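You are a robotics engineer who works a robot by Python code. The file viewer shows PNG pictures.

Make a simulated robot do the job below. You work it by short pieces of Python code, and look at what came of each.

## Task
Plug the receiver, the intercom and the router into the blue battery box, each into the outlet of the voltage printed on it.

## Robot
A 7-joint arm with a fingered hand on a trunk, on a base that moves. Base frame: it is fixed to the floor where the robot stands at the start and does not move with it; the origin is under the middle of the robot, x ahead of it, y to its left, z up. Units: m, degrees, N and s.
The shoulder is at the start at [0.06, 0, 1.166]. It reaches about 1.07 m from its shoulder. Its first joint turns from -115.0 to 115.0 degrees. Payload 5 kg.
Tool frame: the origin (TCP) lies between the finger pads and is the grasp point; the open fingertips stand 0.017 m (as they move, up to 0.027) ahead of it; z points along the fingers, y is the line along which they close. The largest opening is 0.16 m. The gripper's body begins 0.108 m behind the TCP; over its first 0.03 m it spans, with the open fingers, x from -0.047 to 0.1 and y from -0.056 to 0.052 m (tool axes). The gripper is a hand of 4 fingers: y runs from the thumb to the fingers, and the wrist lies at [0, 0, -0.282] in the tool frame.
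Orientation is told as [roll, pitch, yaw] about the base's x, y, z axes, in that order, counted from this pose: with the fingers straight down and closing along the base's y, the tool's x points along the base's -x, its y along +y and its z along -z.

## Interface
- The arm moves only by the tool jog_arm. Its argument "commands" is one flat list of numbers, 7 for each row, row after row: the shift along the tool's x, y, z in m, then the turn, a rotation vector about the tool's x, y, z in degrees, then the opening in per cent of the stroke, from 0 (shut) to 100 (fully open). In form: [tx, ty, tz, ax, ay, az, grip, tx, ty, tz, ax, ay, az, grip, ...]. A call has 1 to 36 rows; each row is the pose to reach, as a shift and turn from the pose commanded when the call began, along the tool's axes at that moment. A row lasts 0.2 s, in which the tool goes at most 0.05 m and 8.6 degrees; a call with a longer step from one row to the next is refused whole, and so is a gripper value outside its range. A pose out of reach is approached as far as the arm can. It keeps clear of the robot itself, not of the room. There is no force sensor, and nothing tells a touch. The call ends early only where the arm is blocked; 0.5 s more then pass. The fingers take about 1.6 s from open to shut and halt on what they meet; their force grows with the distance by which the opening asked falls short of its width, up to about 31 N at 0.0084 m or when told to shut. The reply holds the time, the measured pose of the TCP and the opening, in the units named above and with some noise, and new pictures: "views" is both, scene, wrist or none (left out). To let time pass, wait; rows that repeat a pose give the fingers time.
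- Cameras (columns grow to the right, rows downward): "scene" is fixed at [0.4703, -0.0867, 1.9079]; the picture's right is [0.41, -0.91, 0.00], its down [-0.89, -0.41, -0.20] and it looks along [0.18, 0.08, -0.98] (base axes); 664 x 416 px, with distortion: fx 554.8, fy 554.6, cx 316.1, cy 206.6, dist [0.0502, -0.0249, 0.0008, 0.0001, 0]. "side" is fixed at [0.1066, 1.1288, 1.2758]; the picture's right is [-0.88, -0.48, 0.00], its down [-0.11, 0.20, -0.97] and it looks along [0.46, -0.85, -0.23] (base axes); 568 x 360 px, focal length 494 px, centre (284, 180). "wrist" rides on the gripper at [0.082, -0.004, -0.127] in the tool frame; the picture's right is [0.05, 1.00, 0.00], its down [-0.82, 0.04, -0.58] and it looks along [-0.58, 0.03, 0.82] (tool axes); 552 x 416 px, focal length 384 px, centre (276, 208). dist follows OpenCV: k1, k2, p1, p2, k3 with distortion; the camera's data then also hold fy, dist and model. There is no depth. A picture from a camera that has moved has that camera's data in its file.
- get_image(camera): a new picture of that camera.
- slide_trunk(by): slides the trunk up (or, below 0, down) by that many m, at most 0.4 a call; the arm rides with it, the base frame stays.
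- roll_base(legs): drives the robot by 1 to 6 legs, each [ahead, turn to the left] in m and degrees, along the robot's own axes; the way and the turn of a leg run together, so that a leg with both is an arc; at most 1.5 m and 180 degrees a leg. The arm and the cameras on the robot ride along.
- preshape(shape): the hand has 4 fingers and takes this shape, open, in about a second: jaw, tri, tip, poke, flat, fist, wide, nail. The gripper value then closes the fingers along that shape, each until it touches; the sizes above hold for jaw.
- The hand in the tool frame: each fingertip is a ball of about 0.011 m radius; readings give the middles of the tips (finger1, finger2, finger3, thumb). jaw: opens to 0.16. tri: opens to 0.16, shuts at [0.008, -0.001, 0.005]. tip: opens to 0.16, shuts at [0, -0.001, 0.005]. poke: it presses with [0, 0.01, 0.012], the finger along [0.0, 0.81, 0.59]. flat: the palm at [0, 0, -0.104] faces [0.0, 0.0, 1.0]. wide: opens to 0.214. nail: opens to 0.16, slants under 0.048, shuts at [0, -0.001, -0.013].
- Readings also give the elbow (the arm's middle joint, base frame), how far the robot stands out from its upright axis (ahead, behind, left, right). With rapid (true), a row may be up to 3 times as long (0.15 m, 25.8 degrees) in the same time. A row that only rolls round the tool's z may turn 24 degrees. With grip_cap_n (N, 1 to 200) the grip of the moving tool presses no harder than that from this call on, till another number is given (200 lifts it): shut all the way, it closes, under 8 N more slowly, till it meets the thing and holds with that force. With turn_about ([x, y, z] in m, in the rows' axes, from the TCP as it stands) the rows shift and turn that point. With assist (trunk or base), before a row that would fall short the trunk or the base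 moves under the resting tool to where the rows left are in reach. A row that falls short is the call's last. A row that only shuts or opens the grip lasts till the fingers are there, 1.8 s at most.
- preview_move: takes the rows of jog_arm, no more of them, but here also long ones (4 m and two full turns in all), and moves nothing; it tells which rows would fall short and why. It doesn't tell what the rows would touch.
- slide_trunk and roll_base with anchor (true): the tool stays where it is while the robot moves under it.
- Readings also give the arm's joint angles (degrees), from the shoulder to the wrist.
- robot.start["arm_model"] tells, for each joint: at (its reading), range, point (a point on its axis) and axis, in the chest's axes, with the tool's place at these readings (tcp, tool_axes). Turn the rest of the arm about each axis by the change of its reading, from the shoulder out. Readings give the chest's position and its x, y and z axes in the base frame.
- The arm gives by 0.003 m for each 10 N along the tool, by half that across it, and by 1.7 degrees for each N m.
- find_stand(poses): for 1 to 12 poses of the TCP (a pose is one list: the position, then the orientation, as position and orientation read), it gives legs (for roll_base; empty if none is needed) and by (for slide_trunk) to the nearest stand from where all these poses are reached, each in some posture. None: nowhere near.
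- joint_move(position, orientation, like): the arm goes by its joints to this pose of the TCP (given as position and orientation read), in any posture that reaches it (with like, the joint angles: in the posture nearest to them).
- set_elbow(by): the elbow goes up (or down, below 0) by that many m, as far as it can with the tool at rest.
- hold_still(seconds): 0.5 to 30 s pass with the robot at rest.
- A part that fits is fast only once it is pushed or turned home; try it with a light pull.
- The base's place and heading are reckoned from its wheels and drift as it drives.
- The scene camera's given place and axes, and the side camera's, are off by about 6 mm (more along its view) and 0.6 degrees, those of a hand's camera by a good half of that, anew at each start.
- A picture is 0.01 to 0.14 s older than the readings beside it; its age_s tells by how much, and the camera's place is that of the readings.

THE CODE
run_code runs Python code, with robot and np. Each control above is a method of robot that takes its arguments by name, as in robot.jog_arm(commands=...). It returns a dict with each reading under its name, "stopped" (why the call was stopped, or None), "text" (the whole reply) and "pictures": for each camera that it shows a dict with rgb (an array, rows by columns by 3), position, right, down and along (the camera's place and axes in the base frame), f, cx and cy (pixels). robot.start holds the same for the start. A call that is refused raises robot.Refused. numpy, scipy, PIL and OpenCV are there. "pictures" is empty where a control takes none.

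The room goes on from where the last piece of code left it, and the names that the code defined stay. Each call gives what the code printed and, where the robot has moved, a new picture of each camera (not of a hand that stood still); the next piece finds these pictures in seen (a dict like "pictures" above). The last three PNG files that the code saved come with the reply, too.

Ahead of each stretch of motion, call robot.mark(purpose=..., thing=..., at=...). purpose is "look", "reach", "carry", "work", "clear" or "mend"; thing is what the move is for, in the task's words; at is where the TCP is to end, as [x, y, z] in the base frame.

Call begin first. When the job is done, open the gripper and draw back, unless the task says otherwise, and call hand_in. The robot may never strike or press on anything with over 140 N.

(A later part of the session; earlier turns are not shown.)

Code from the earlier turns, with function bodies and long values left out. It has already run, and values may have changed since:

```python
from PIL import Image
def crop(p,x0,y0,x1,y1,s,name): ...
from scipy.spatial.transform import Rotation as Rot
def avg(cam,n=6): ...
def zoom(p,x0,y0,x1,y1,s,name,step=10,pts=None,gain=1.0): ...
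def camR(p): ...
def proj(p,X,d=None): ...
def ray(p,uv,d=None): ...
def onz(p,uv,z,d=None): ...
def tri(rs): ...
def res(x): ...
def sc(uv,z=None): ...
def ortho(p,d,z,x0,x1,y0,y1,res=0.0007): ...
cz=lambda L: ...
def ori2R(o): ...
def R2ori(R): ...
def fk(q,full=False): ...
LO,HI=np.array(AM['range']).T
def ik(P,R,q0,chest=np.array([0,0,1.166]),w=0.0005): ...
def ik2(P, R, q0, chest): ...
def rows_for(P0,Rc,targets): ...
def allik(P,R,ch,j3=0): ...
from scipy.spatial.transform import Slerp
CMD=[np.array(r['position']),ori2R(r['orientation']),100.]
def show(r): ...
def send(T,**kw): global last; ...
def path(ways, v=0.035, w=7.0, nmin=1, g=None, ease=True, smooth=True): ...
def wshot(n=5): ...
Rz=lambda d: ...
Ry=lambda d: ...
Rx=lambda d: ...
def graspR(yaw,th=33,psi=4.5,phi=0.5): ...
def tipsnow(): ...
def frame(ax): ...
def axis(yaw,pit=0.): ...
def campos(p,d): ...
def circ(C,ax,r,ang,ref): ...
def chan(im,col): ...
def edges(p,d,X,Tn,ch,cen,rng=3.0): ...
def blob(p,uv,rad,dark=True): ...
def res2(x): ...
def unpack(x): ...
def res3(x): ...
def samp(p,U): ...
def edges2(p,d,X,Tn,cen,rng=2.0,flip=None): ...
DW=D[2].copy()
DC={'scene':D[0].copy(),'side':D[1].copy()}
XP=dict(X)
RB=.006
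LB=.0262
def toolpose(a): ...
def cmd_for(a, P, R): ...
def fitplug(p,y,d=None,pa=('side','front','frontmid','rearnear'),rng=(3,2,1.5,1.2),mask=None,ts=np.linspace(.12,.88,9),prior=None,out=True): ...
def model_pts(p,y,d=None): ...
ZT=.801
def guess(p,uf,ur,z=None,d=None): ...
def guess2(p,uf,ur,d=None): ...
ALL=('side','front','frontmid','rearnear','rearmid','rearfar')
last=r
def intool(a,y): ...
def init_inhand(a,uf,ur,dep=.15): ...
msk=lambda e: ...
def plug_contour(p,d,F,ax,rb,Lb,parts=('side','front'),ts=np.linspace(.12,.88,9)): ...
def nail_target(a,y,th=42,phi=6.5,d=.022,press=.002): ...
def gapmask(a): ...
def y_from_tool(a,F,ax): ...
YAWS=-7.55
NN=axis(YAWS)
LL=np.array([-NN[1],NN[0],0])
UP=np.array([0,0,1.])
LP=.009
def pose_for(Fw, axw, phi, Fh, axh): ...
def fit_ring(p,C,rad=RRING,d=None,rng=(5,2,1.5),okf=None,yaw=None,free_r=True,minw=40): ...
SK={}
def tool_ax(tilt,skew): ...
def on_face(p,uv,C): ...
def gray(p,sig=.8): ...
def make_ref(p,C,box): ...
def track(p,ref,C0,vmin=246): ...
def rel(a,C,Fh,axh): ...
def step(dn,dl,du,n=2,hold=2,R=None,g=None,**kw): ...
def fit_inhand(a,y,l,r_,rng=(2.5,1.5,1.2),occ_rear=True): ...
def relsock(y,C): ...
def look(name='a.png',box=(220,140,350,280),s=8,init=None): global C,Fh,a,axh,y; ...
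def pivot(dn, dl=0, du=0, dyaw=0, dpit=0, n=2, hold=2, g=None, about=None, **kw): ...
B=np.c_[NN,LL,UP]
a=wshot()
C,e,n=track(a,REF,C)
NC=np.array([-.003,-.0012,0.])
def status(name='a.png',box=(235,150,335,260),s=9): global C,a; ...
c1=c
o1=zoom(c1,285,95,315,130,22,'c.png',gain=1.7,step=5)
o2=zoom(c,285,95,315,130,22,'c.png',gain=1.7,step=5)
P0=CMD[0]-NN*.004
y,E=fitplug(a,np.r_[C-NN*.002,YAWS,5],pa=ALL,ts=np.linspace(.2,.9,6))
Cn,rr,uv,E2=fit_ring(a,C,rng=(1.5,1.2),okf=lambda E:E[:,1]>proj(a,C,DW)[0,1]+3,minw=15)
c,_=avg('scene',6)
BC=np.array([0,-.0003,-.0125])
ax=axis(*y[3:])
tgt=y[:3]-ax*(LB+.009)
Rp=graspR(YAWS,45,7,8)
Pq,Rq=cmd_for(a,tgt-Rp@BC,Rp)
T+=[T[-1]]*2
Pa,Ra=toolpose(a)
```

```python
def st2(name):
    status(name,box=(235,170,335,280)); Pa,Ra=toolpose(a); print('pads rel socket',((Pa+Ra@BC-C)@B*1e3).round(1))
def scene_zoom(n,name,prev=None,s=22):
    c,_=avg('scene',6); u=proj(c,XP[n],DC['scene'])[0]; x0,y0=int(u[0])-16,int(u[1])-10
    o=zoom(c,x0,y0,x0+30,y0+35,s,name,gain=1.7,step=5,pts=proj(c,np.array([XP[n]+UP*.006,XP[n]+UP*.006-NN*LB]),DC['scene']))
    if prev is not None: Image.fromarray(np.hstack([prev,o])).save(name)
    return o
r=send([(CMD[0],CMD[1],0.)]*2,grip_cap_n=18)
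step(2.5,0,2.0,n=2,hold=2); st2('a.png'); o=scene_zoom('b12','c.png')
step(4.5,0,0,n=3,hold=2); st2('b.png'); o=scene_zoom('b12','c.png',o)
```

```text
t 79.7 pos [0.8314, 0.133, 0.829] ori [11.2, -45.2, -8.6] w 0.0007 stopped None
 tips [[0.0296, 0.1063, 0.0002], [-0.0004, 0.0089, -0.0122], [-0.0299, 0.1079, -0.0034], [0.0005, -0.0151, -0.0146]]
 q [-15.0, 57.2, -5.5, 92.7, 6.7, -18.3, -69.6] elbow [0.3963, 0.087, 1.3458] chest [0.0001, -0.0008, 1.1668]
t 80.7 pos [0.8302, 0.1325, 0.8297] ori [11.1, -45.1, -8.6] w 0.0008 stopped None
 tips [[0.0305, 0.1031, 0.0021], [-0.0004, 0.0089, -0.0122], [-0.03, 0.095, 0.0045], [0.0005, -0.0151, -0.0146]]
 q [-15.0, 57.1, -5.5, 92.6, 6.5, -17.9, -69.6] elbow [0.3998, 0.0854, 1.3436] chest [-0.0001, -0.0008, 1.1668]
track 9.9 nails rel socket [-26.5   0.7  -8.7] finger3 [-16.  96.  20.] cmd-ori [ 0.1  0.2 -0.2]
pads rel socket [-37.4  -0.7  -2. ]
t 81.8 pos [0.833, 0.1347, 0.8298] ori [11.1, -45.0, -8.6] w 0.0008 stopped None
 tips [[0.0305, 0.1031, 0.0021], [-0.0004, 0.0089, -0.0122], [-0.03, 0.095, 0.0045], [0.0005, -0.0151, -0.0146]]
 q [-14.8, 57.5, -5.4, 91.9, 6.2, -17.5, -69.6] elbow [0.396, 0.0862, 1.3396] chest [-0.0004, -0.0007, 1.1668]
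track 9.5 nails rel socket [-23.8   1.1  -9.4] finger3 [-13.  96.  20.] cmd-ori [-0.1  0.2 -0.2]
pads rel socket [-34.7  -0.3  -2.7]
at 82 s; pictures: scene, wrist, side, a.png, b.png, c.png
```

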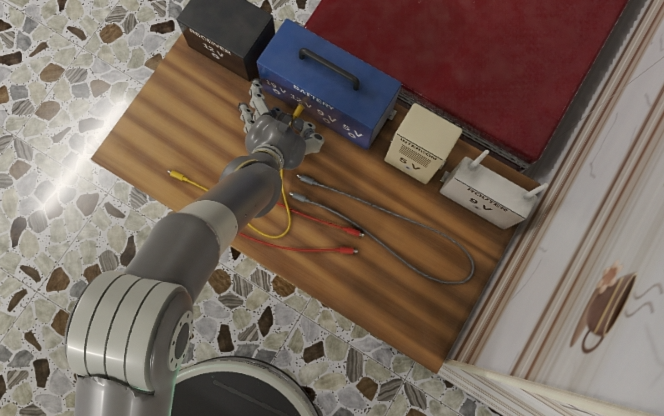

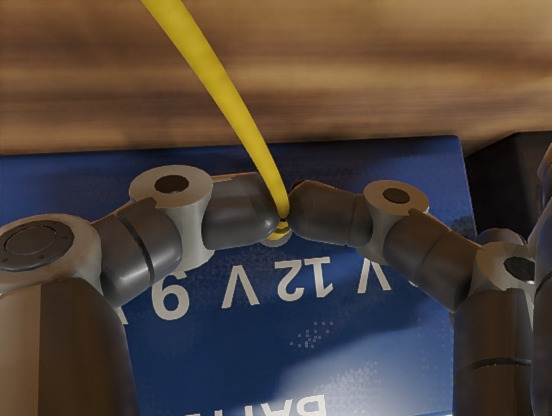

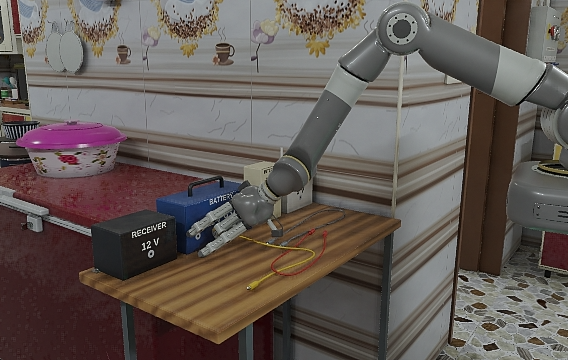

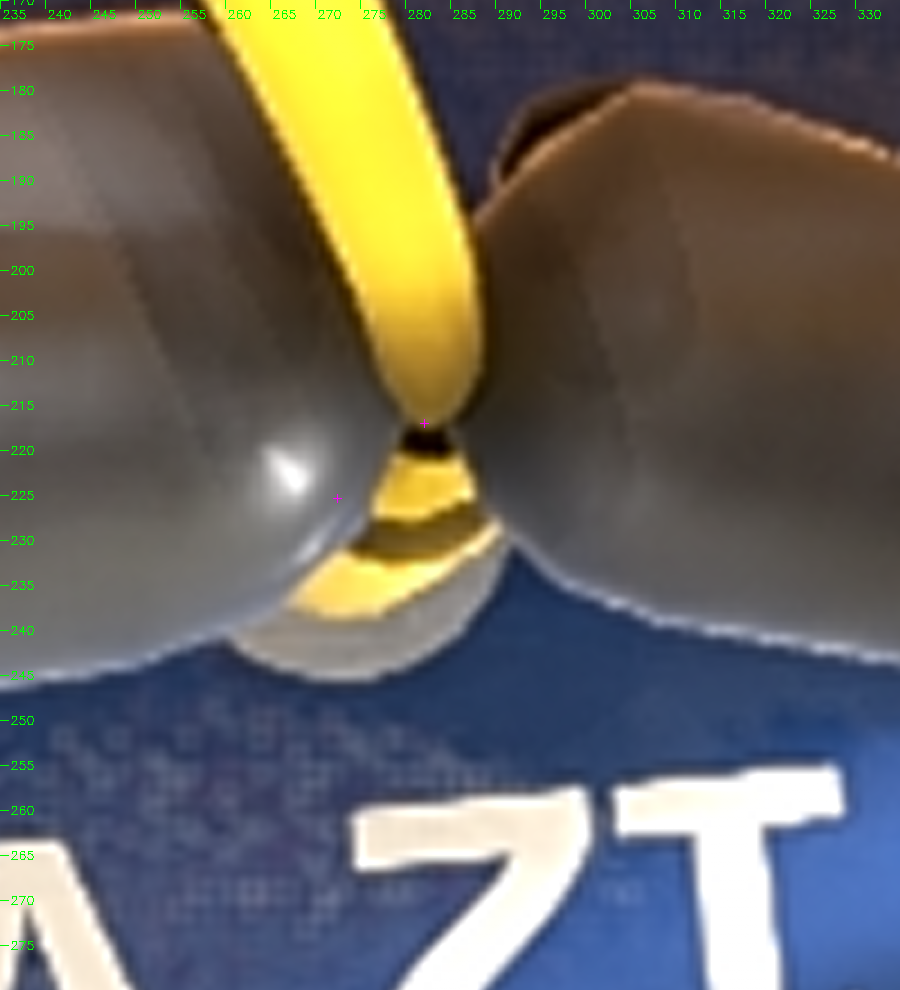

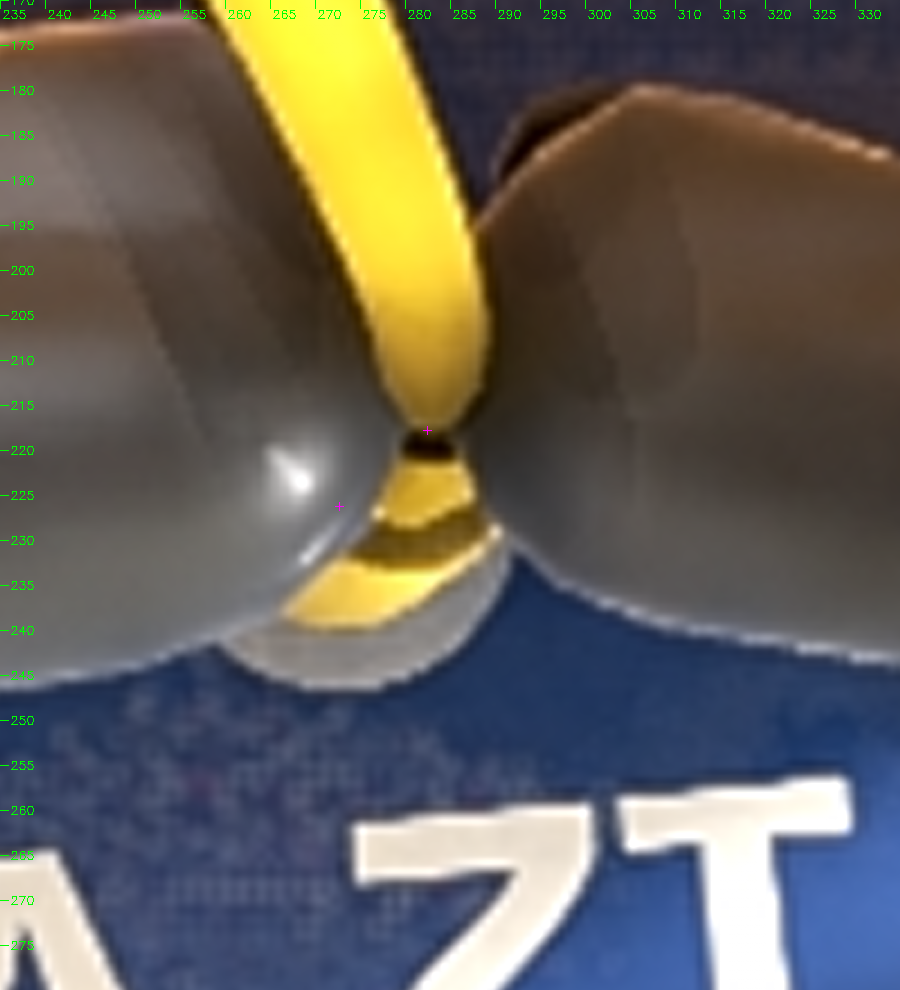

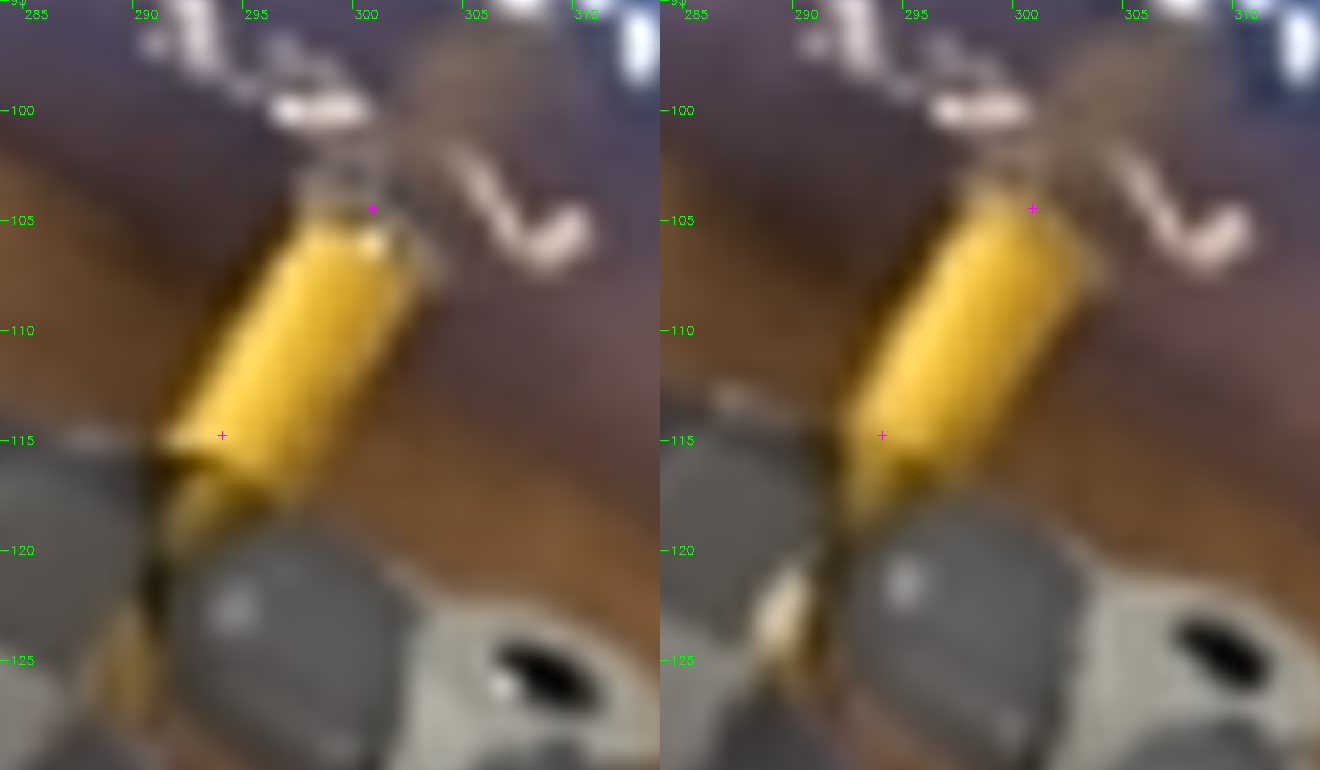

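```python
import inspect
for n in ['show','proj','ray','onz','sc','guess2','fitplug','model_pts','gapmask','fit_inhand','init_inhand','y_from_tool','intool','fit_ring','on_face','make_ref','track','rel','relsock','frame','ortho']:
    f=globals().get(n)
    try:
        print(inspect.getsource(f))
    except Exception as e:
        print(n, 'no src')
print(RB,LB,LP,NC,BC,ALL,YAWS,XP,SK)
st2('a.png')
c,_=avg('scene',6); zoom(c,0,0,664,416,2,'b.png',step=50,gain=1.3)
s_,_=avg('side',6); zoom(s_,0,0,568,360,2,'c.png',step=50,gain=1.2);
```

```text
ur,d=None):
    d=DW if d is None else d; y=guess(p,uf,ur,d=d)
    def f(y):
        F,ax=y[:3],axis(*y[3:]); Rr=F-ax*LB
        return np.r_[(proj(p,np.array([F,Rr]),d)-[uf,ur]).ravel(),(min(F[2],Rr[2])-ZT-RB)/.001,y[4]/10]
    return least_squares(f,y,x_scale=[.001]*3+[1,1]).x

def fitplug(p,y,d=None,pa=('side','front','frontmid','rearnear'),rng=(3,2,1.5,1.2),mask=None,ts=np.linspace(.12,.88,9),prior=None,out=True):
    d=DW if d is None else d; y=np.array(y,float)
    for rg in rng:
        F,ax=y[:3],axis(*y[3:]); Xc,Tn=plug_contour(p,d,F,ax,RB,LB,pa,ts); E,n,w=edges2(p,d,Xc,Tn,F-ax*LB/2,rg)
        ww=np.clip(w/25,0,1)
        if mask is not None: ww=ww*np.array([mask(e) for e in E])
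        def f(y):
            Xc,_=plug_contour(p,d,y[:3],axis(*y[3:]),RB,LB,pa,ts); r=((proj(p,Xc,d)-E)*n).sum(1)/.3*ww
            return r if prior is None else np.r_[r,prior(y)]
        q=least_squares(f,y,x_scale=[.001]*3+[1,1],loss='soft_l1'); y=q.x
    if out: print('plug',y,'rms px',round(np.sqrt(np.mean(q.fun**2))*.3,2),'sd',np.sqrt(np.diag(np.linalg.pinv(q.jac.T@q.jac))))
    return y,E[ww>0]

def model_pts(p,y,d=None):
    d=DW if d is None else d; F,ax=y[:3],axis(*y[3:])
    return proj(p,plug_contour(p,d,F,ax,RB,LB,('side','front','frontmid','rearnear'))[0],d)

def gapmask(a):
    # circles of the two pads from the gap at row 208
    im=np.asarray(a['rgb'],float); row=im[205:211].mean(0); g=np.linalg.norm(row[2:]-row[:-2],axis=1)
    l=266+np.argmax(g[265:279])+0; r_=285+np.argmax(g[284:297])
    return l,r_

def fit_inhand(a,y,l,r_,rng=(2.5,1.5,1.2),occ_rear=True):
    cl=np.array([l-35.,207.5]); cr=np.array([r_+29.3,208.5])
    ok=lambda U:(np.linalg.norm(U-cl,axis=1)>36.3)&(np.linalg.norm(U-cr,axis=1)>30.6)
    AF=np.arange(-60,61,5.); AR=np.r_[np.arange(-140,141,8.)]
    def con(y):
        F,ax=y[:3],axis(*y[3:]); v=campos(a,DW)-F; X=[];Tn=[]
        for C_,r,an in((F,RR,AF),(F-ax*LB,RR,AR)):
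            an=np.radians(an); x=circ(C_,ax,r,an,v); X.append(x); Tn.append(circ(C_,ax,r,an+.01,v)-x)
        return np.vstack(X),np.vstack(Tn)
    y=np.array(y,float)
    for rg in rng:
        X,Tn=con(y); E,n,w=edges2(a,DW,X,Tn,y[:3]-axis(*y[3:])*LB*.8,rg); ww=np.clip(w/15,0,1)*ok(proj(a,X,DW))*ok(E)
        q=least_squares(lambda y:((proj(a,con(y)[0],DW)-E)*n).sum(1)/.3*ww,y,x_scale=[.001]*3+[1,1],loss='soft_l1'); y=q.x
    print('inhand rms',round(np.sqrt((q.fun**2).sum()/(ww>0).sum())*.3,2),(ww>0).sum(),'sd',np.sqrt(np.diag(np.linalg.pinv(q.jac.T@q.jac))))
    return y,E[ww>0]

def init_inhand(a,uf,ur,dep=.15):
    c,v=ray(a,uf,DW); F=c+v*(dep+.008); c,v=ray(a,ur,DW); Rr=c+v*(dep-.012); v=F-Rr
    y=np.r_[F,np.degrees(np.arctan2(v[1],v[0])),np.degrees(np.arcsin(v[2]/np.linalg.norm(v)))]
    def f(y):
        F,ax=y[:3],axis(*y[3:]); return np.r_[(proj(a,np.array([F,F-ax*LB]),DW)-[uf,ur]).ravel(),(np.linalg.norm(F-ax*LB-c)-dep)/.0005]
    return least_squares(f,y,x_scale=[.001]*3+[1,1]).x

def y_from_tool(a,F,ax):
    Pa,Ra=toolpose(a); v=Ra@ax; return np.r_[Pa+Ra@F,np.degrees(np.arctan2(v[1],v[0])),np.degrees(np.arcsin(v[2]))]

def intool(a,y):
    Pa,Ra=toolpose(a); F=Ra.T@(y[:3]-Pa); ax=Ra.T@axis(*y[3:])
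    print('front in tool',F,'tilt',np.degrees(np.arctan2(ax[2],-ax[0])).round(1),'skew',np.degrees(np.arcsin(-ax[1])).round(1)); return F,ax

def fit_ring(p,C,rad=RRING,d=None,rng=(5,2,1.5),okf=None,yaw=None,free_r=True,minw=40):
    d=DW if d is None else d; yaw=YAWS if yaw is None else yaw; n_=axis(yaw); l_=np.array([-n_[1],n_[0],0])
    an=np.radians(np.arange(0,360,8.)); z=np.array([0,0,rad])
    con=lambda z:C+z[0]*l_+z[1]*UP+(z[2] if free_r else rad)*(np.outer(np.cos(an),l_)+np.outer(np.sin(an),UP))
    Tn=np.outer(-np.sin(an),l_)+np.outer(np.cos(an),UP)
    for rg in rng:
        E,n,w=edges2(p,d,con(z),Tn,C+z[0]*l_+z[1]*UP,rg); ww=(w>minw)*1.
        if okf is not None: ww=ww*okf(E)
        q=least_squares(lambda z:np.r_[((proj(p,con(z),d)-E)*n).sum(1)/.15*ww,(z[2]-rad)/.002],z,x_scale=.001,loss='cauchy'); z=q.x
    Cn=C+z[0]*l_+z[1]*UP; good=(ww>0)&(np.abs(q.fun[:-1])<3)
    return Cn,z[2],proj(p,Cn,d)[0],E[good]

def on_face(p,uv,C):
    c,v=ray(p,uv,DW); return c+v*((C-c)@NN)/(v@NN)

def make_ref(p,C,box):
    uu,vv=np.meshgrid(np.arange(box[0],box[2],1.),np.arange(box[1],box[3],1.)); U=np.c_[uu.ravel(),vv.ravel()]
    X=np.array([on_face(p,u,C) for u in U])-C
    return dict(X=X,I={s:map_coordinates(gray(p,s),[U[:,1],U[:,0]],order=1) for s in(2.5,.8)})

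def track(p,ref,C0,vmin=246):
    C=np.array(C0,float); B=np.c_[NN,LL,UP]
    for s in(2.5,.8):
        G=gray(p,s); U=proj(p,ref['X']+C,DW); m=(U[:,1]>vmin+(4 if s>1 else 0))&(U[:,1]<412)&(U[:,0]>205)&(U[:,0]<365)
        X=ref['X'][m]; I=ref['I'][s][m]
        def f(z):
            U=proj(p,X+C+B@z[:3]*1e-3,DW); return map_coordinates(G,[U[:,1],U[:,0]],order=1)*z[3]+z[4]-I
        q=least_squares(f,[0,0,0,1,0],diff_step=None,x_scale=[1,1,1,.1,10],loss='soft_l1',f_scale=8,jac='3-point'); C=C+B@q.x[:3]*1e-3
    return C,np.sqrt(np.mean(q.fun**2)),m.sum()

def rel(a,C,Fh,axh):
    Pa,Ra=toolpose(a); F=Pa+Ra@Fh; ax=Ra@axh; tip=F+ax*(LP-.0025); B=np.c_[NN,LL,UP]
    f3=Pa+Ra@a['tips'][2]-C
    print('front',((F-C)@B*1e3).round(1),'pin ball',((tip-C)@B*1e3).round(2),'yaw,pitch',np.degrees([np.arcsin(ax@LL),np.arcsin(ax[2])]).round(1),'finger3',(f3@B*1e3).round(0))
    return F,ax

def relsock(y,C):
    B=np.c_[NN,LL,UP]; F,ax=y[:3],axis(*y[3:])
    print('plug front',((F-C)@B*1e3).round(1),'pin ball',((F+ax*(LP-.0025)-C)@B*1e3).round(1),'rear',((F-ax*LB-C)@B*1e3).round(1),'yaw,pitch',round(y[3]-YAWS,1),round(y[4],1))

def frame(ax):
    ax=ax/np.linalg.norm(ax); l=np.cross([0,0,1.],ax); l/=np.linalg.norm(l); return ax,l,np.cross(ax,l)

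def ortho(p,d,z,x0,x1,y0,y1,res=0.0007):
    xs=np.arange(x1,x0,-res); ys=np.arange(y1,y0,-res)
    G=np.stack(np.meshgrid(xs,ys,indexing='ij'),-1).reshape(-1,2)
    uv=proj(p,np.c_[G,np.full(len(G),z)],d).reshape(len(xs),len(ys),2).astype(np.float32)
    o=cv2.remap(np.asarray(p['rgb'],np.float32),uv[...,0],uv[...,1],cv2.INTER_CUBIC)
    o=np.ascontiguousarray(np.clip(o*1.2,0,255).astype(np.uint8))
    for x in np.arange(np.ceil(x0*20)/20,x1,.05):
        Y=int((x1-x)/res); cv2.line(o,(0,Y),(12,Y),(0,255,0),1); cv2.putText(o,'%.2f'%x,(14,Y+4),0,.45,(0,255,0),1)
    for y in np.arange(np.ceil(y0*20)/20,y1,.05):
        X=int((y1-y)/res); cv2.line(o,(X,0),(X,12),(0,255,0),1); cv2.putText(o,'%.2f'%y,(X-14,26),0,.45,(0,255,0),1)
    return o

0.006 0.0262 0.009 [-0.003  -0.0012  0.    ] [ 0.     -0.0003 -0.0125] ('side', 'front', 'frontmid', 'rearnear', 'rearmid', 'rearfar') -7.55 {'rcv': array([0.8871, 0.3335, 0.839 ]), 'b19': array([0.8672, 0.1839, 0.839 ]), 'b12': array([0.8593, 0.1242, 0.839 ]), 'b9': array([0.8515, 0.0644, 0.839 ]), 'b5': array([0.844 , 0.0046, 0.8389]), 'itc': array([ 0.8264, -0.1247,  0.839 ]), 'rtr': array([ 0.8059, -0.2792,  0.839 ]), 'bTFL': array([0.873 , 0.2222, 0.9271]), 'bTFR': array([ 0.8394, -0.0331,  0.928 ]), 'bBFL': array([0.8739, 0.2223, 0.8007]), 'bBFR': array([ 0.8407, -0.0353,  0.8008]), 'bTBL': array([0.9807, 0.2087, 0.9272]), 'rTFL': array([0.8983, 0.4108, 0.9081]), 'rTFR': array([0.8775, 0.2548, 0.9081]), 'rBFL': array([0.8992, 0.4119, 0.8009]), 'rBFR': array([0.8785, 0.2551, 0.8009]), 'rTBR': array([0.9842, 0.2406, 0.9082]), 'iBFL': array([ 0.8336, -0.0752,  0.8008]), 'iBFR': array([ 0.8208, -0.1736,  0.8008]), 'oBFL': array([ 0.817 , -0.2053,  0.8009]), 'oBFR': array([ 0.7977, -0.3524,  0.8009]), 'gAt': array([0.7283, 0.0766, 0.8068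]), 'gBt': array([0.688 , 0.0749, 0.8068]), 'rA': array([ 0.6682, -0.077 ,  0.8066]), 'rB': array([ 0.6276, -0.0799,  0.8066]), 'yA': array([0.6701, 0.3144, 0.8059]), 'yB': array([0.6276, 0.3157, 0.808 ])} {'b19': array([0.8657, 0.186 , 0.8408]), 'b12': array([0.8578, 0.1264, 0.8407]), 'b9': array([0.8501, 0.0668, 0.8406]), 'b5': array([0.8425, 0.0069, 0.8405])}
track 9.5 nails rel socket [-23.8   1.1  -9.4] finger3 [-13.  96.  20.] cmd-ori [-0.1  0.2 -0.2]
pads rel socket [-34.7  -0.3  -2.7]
at 82 s; pictures: a.png, b.png, c.png
```

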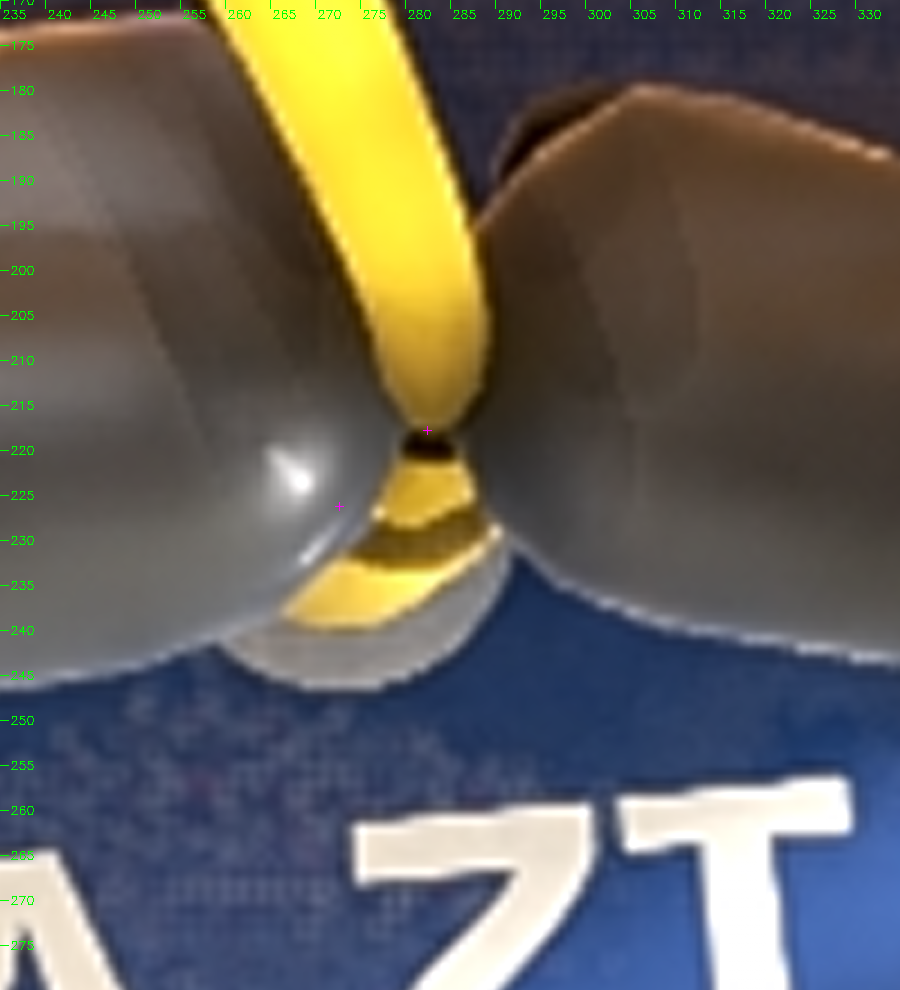

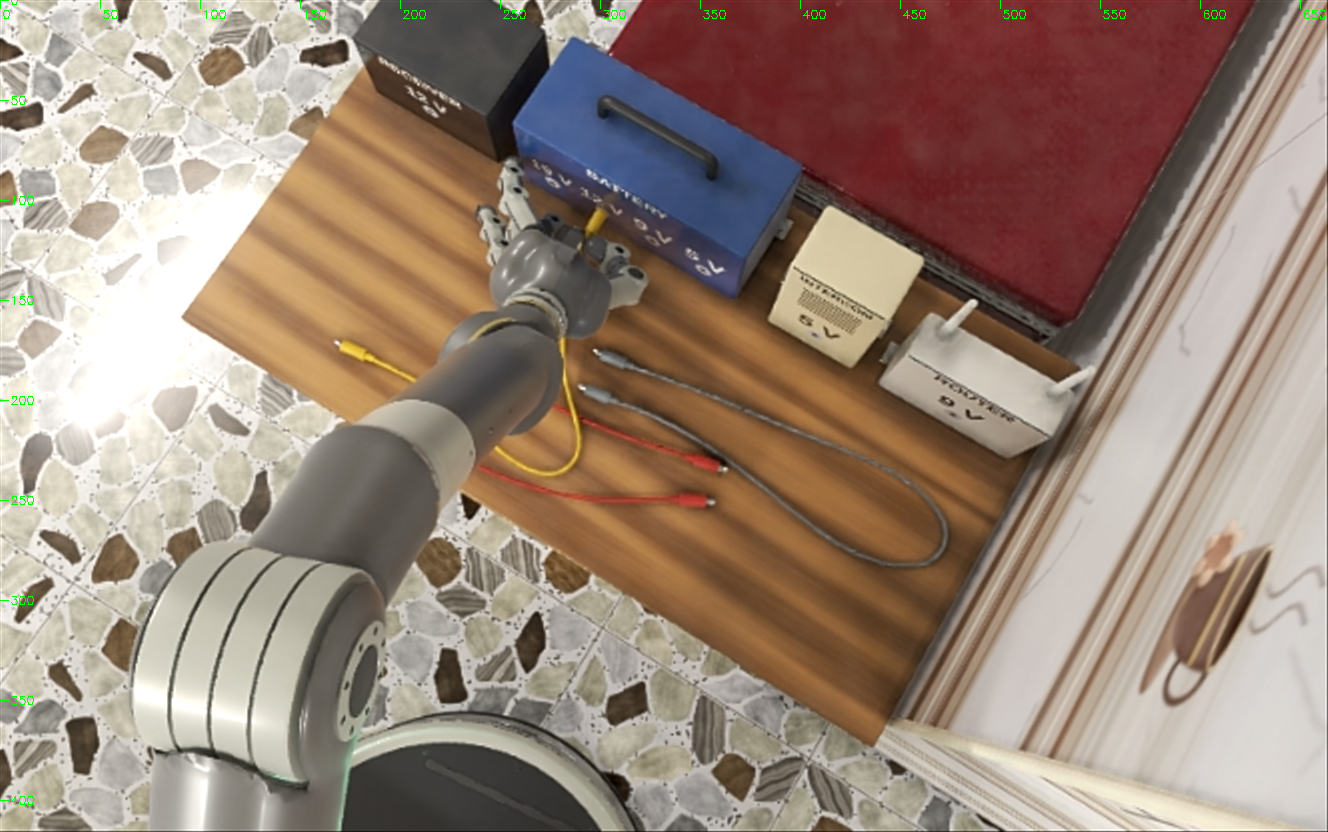

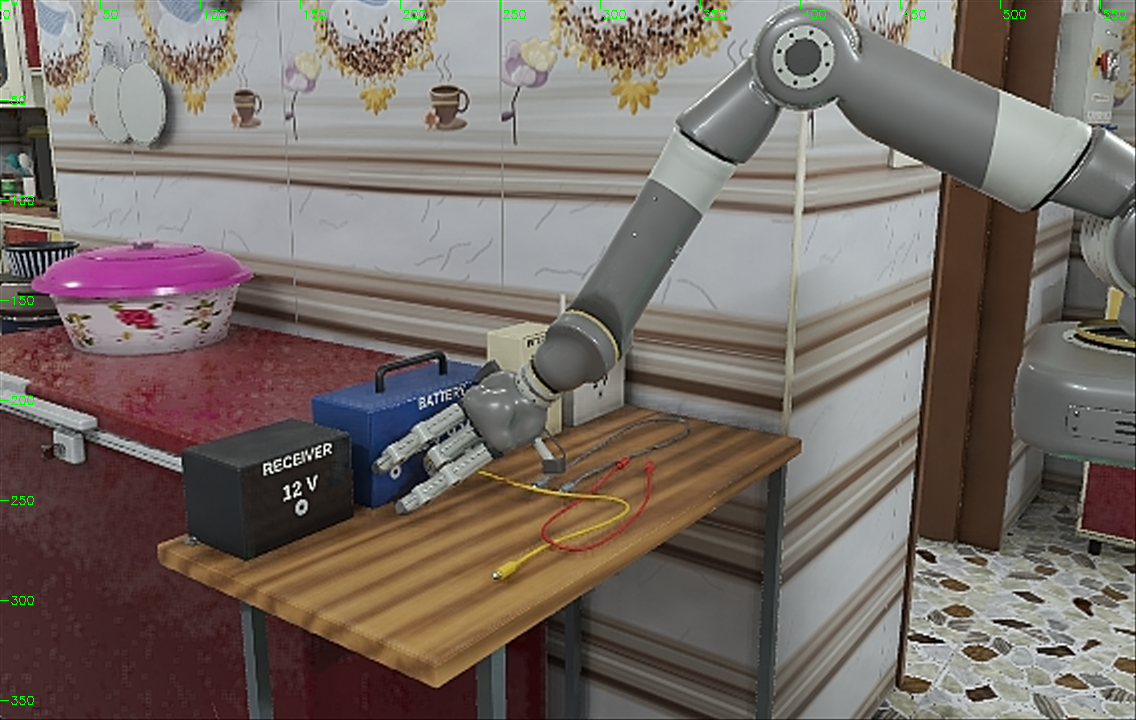

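```python
Pa,Ra=toolpose(a); print('lag',((CMD[0]-Pa)@B*1e3).round(1))
robot.mark(purpose='work',thing='yellow plug in the battery box 12 V outlet: light pull check',at=[float(v) for v in CMD[0]-NN*.0055])
step(-5.5,0,-1.8,n=2,hold=2)
st2('a.png'); Pa,Ra=toolpose(a); print('lag',((CMD[0]-Pa)@B*1e3).round(1))
```

```text
lag [2.6 1.3 0.6]
t 82.7 pos [0.8328, 0.1348, 0.8301] ori [11.1, -45.2, -8.6] w 0.0006 stopped None
 tips [[0.0305, 0.1031, 0.0021], [-0.0004, 0.0089, -0.0122], [-0.03, 0.095, 0.0045], [0.0005, -0.0151, -0.0146]]
 q [-15.1, 57.3, -5.6, 92.3, 6.5, -18.0, -69.5] elbow [0.3956, 0.0882, 1.3427] chest [0.0008, 0.0003, 1.1658]
track 10.0 nails rel socket [-23.9   1.2  -9. ] finger3 [-13.  96.  20.] cmd-ori [ 0.1 -0.  -0.3]
pads rel socket [-34.8  -0.1  -2.4]
lag [-2.4  0.2 -1. ]
at 83 s; pictures: scene, wrist, side, a.png
```

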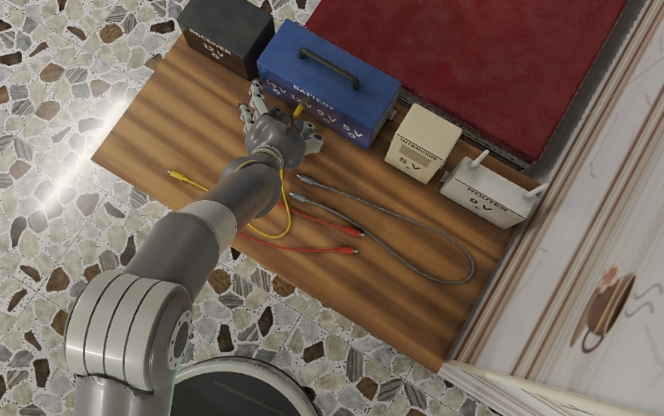

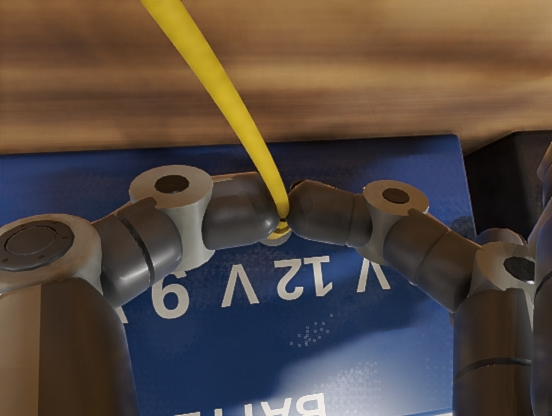

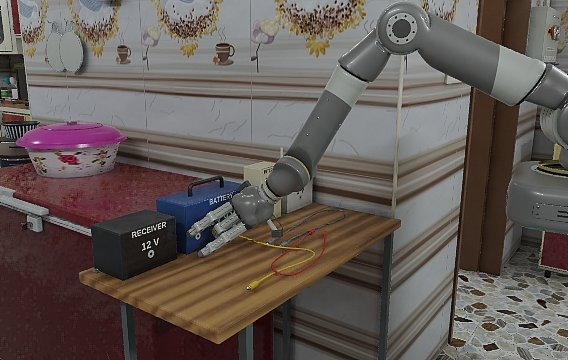

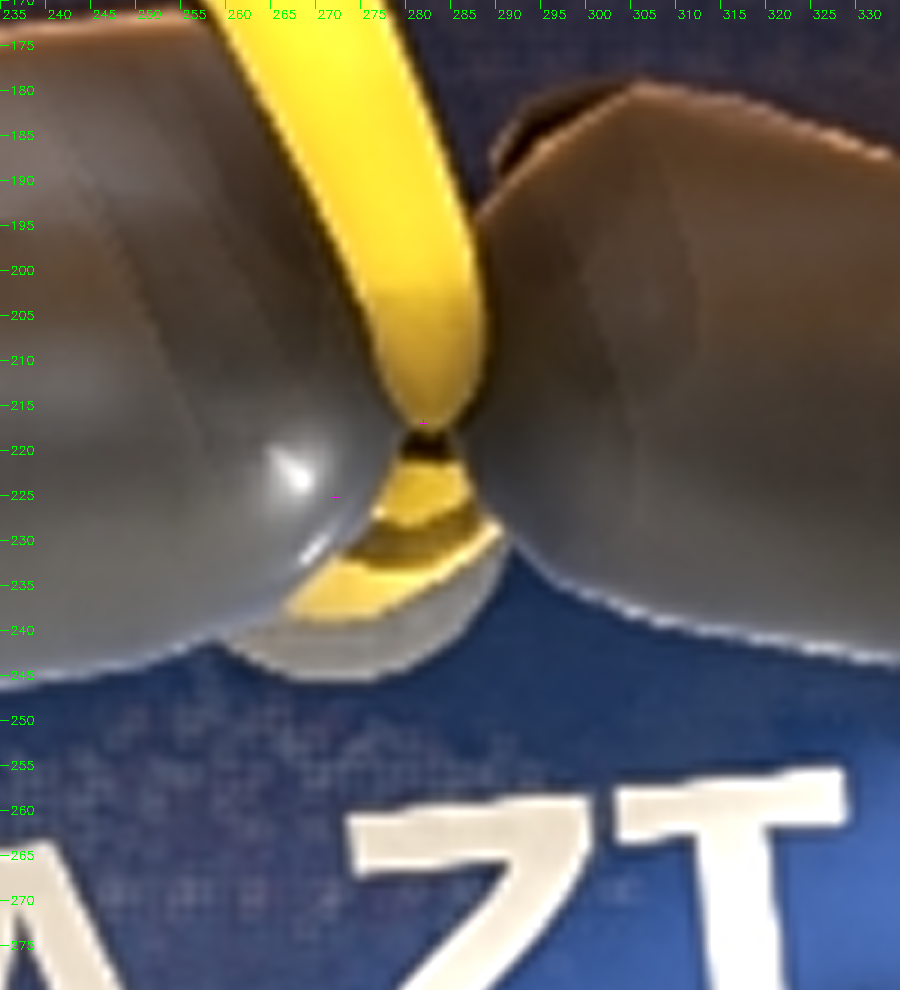

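```python
c,_=avg('scene',8); s_,_=avg('side',8)
zoom(c,160,160,200,195,24,'a.png',step=5,gain=1.2)
zoom(s_,235,270,275,300,24,'b.png',step=5,gain=1.2);
```

```text
at 83 s; pictures: a.png, b.png
```

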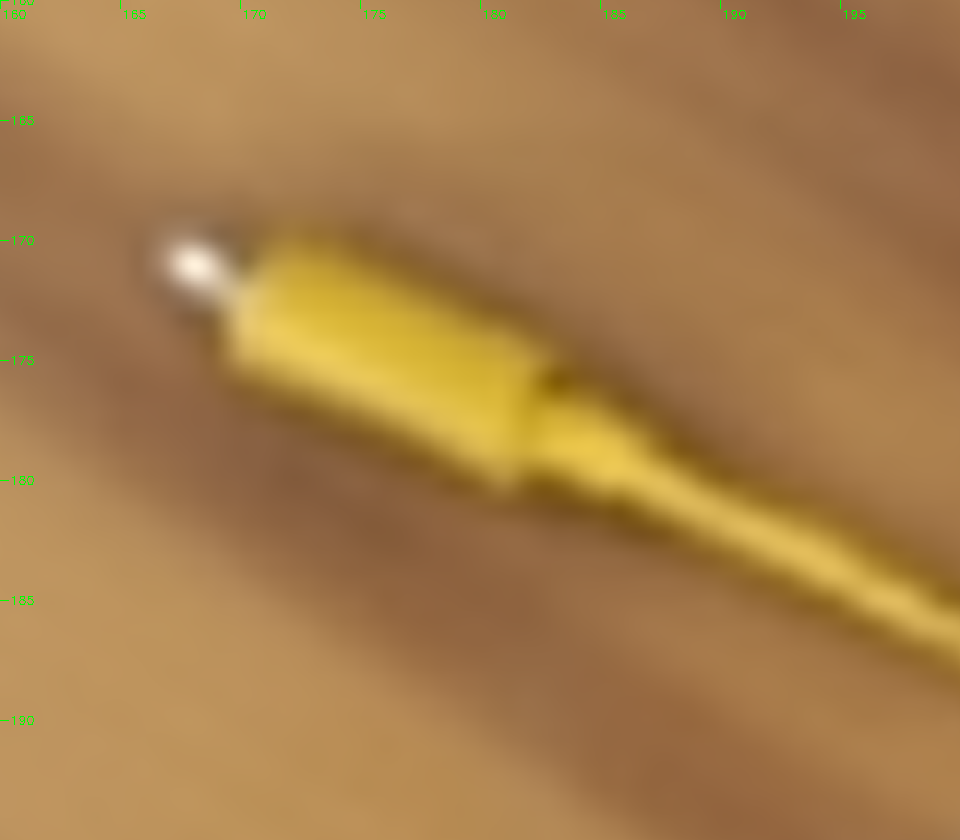

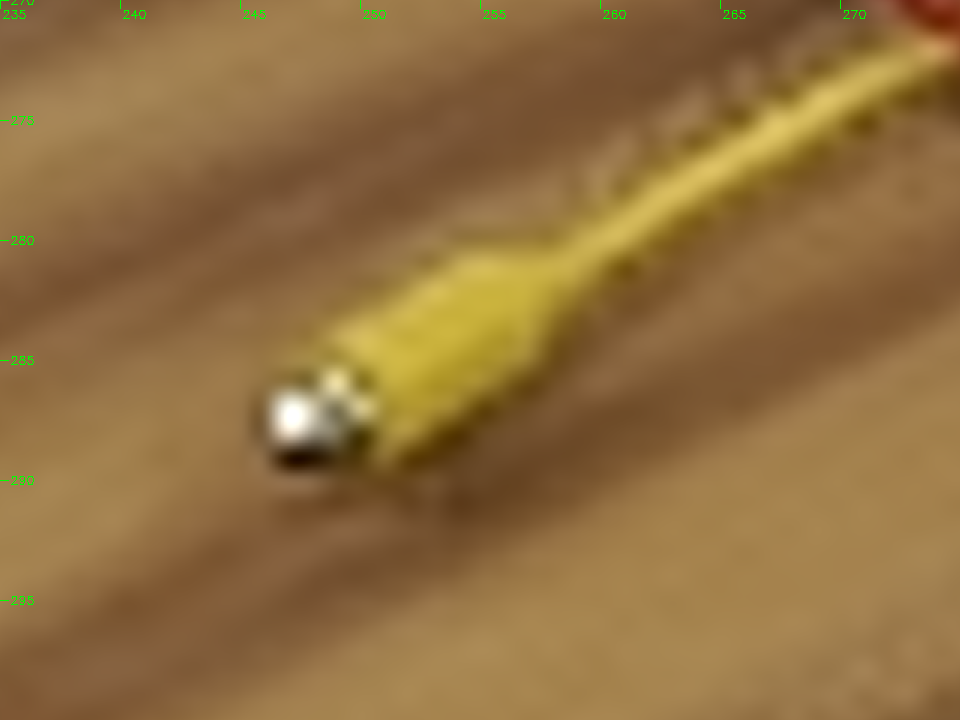

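```python
yB=guess(c,(170.3,172.5),(182,177.4),d=DC['scene']); print(yB, np.linalg.norm(onz(c,(170.3,172.5),ZT+RB,DC['scene'])-onz(c,(182,177.4),ZT+RB,DC['scene'])))
print(proj(s_,np.array([yB[:3],yB[:3]-axis(yB[3])*LB]),DC['side']))
def hover_pose(y,h=.025,th=42,phi=6.5,d=.022,back=0.):
    R=graspR(y[3],th,0,phi); pt=y[:3]-axis(y[3])*(d+back); pt[2]=ZT+.0062+h
    return pt-R@NC,R
Ph,Rh=hover_pose(yB); print(Ph,R2ori(Rh))
ch=np.array(last['chest position'])
for q in allik(Ph,Rh,ch): print(q.round(0))
print(LO,HI)
P0,R0_=CMD[0].copy(),CMD[1].copy()
def mid(Ra,Rb,k): return Slerp([0,1],Rot.from_matrix(np.array([Ra,Rb])))(k).as_matrix()
ways=[(P0-NN*.010+UP*.03,R0_),(P0-NN*.06+UP*.07+LL*.03,mid(R0_,Rh,.15)),(Ph+np.array([.03,-.03,.05]),mid(R0_,Rh,.8)),(Ph,Rh)]
T=path(ways,v=.03,w=7,g=13); print(len(T))
r=robot.preview_move(commands=rows_for(CMD[0],CMD[1],T)); print(r['text'])
```

```text
[ 0.6275  0.3151  0.807  91.0592  0.    ] 0.026588621721326693
[[249.8368 287.159 ]
 [256.0968 282.4309]]
[0.6265 0.2908 0.8303] [  8.7165 -41.6692  85.2392]
[-10.  57.   0.  88.  43.  60. 129.]
[ -10.   57.    0.   88. -105.  -60.  -18.]
[-112.  -18. -147.    2. -164. -164. -172.] [112. 155. 147. 147. 164. 164. 172.]
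16
every row is in reach
fingertips at the last pose, as now bent (base frame): [[0.523, 0.268, 0.821], [0.62, 0.282, 0.842], [0.534, 0.314, 0.859], [0.643, 0.282, 0.84]]
at 83 s; pictures: scene, wrist, side
```

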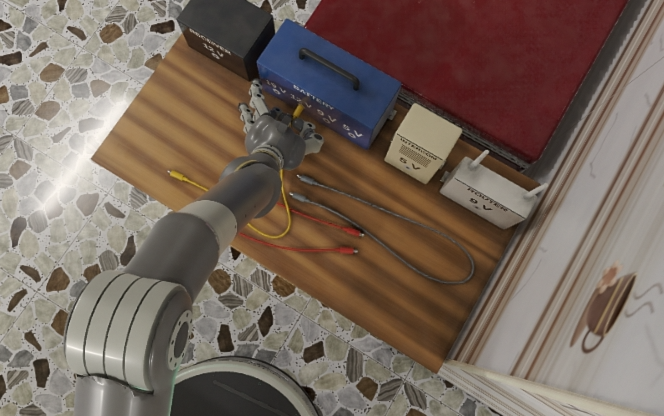

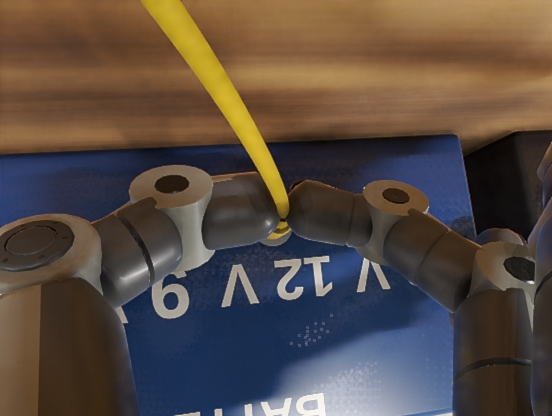

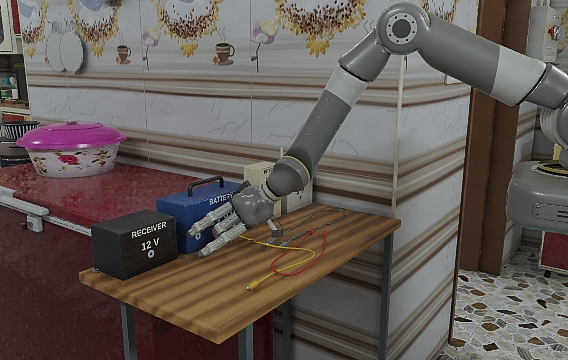

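```python
robot.mark(purpose='clear',thing='yellow plug in the battery box 12 V outlet',at=[float(v) for v in P0-NN*.010+UP*.03])
P1=P0+NN*.002+UP*.001
T=[(P1,R0_,6),(P1,R0_,13),(P1,R0_,13),(P1-NN*.003+UP*.008,R0_,13),(P0-NN*.008+UP*.022,R0_,13),(P0-NN*.010+UP*.03,R0_,13)]
send(T)
a=wshot(); zoom(a,200,100,380,280,5,'a.png',gain=1.4)
c,_=avg('scene',6); zoom(c,280,90,320,130,22,'b.png',step=5,gain=1.5);
```

```text
t 85.0 pos [0.8216, 0.1353, 0.8603] ori [11.1, -45.5, -8.6] w 0.0209 stopped None
 tips [[0.0302, 0.1248, -0.0149], [-0.0001, 0.0209, -0.0106], [-0.0303, 0.1255, -0.0145], [0.0003, -0.0227, -0.014]]
 q [-16.0, 53.0, -6.2, 95.9, 6.3, -17.3, -69.4] elbow [0.3811, 0.087, 1.3673] chest [0.0004, 0.0004, 1.1657]
at 85 s; pictures: scene, wrist, side, a.png, b.png
```

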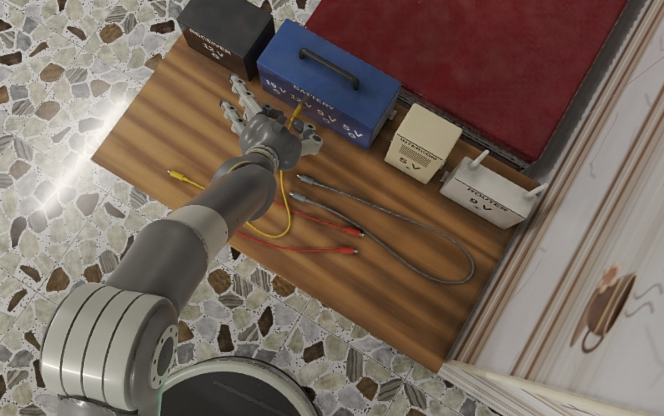

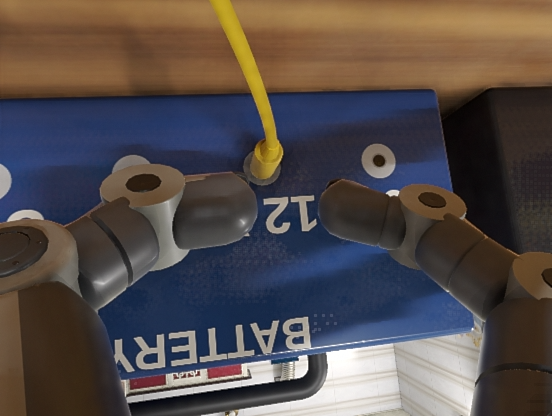

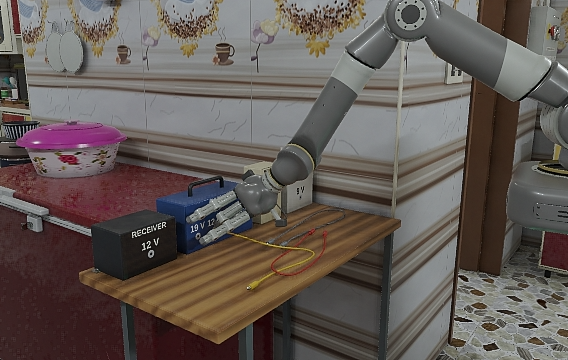

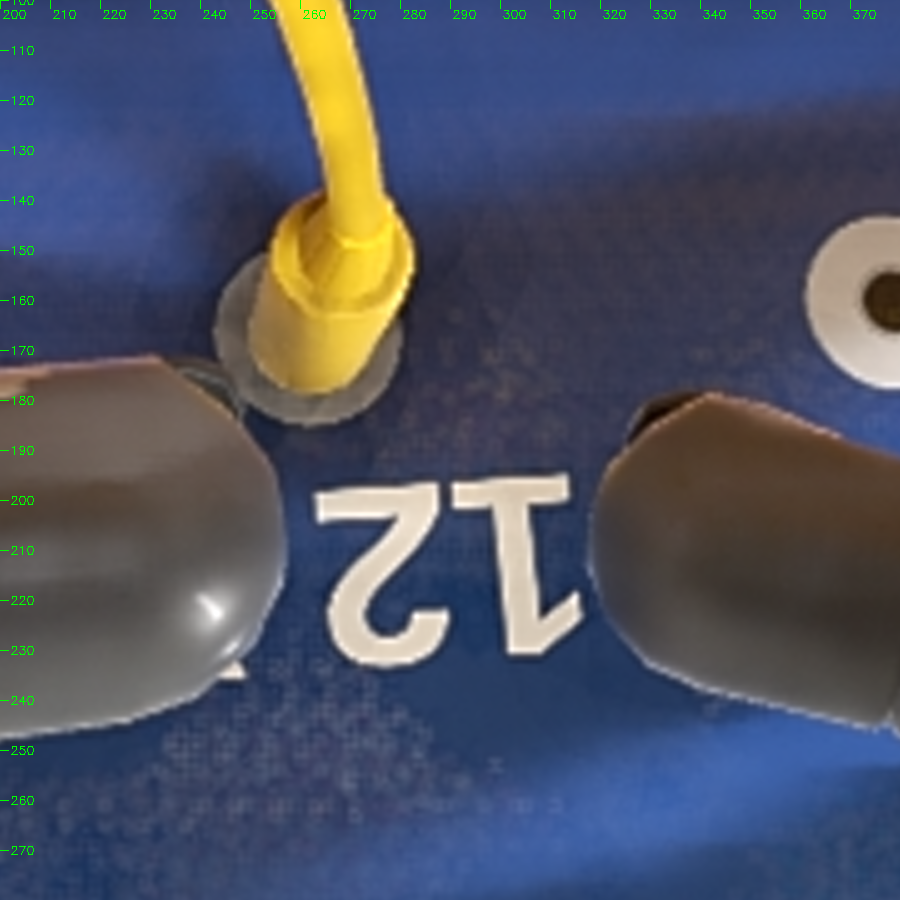

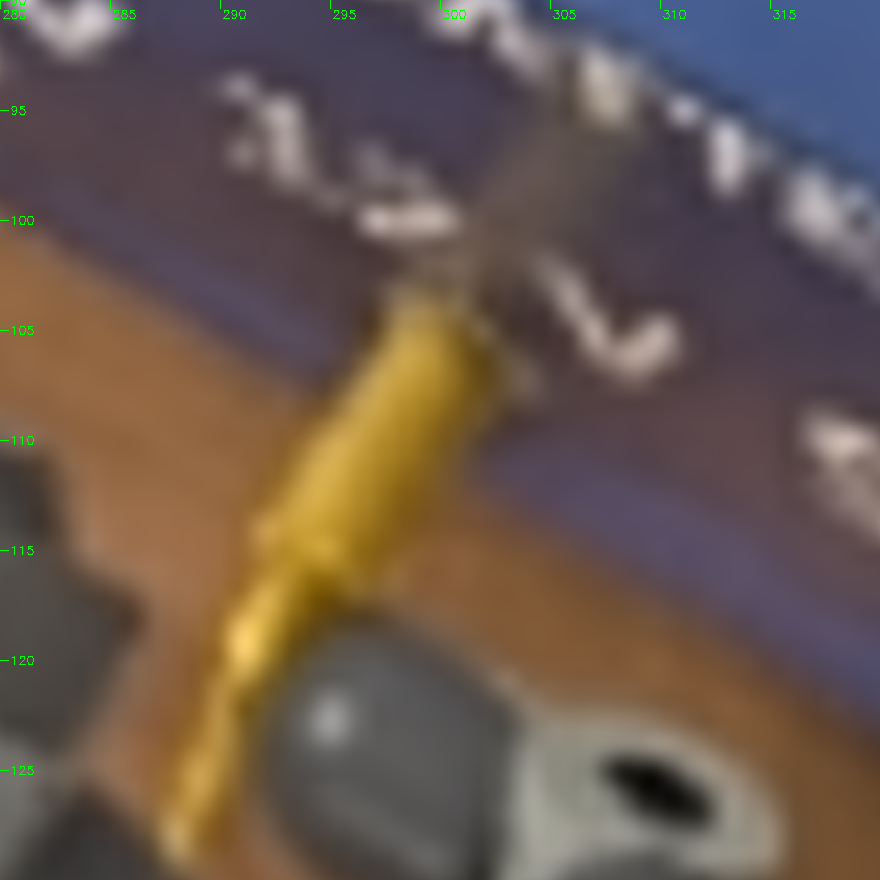

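```python
def seat(a,uv,C0,name='a.png',okf=None,mask=None,half=45):
    Cn,rr,u,E=fit_ring(a,on_face(a,uv,C0),rng=(2,1.5,1.2),minw=12,okf=okf); print('ring',Cn,rr,u,len(E))
    y=np.r_[Cn,YAWS,0]; y,E2=fitplug(a,y,pa=ALL,rng=(2,1.5,1.2),mask=mask); relsock(y,Cn)
    zoom(a,uv[0]-half,uv[1]-half,uv[0]+half,uv[1]+half,10,name,gain=1.4,pts=np.vstack([E,E2]))
    return Cn,y
Cn,y=seat(a,(261.5,167.5),C,okf=lambda E:(E[:,1]>158)&~((E[:,0]<252)&(E[:,1]>172)))
```

```text
ring [0.8589 0.1276 0.8394] 0.009101788301886266 [261.6586 166.568 ] 22
plug [ 0.8597  0.1276  0.8394 -7.2669 -0.4133] rms px 0.41 sd [0.0008 0.0001 0.0002 0.1772 0.248 ]
plug front [0.8 0.2 0. ] pin ball [ 7.3  0.2 -0. ] rear [-25.4   0.    0.2] yaw,pitch 0.3 -0.4
at 85 s; pictures: a.png
```

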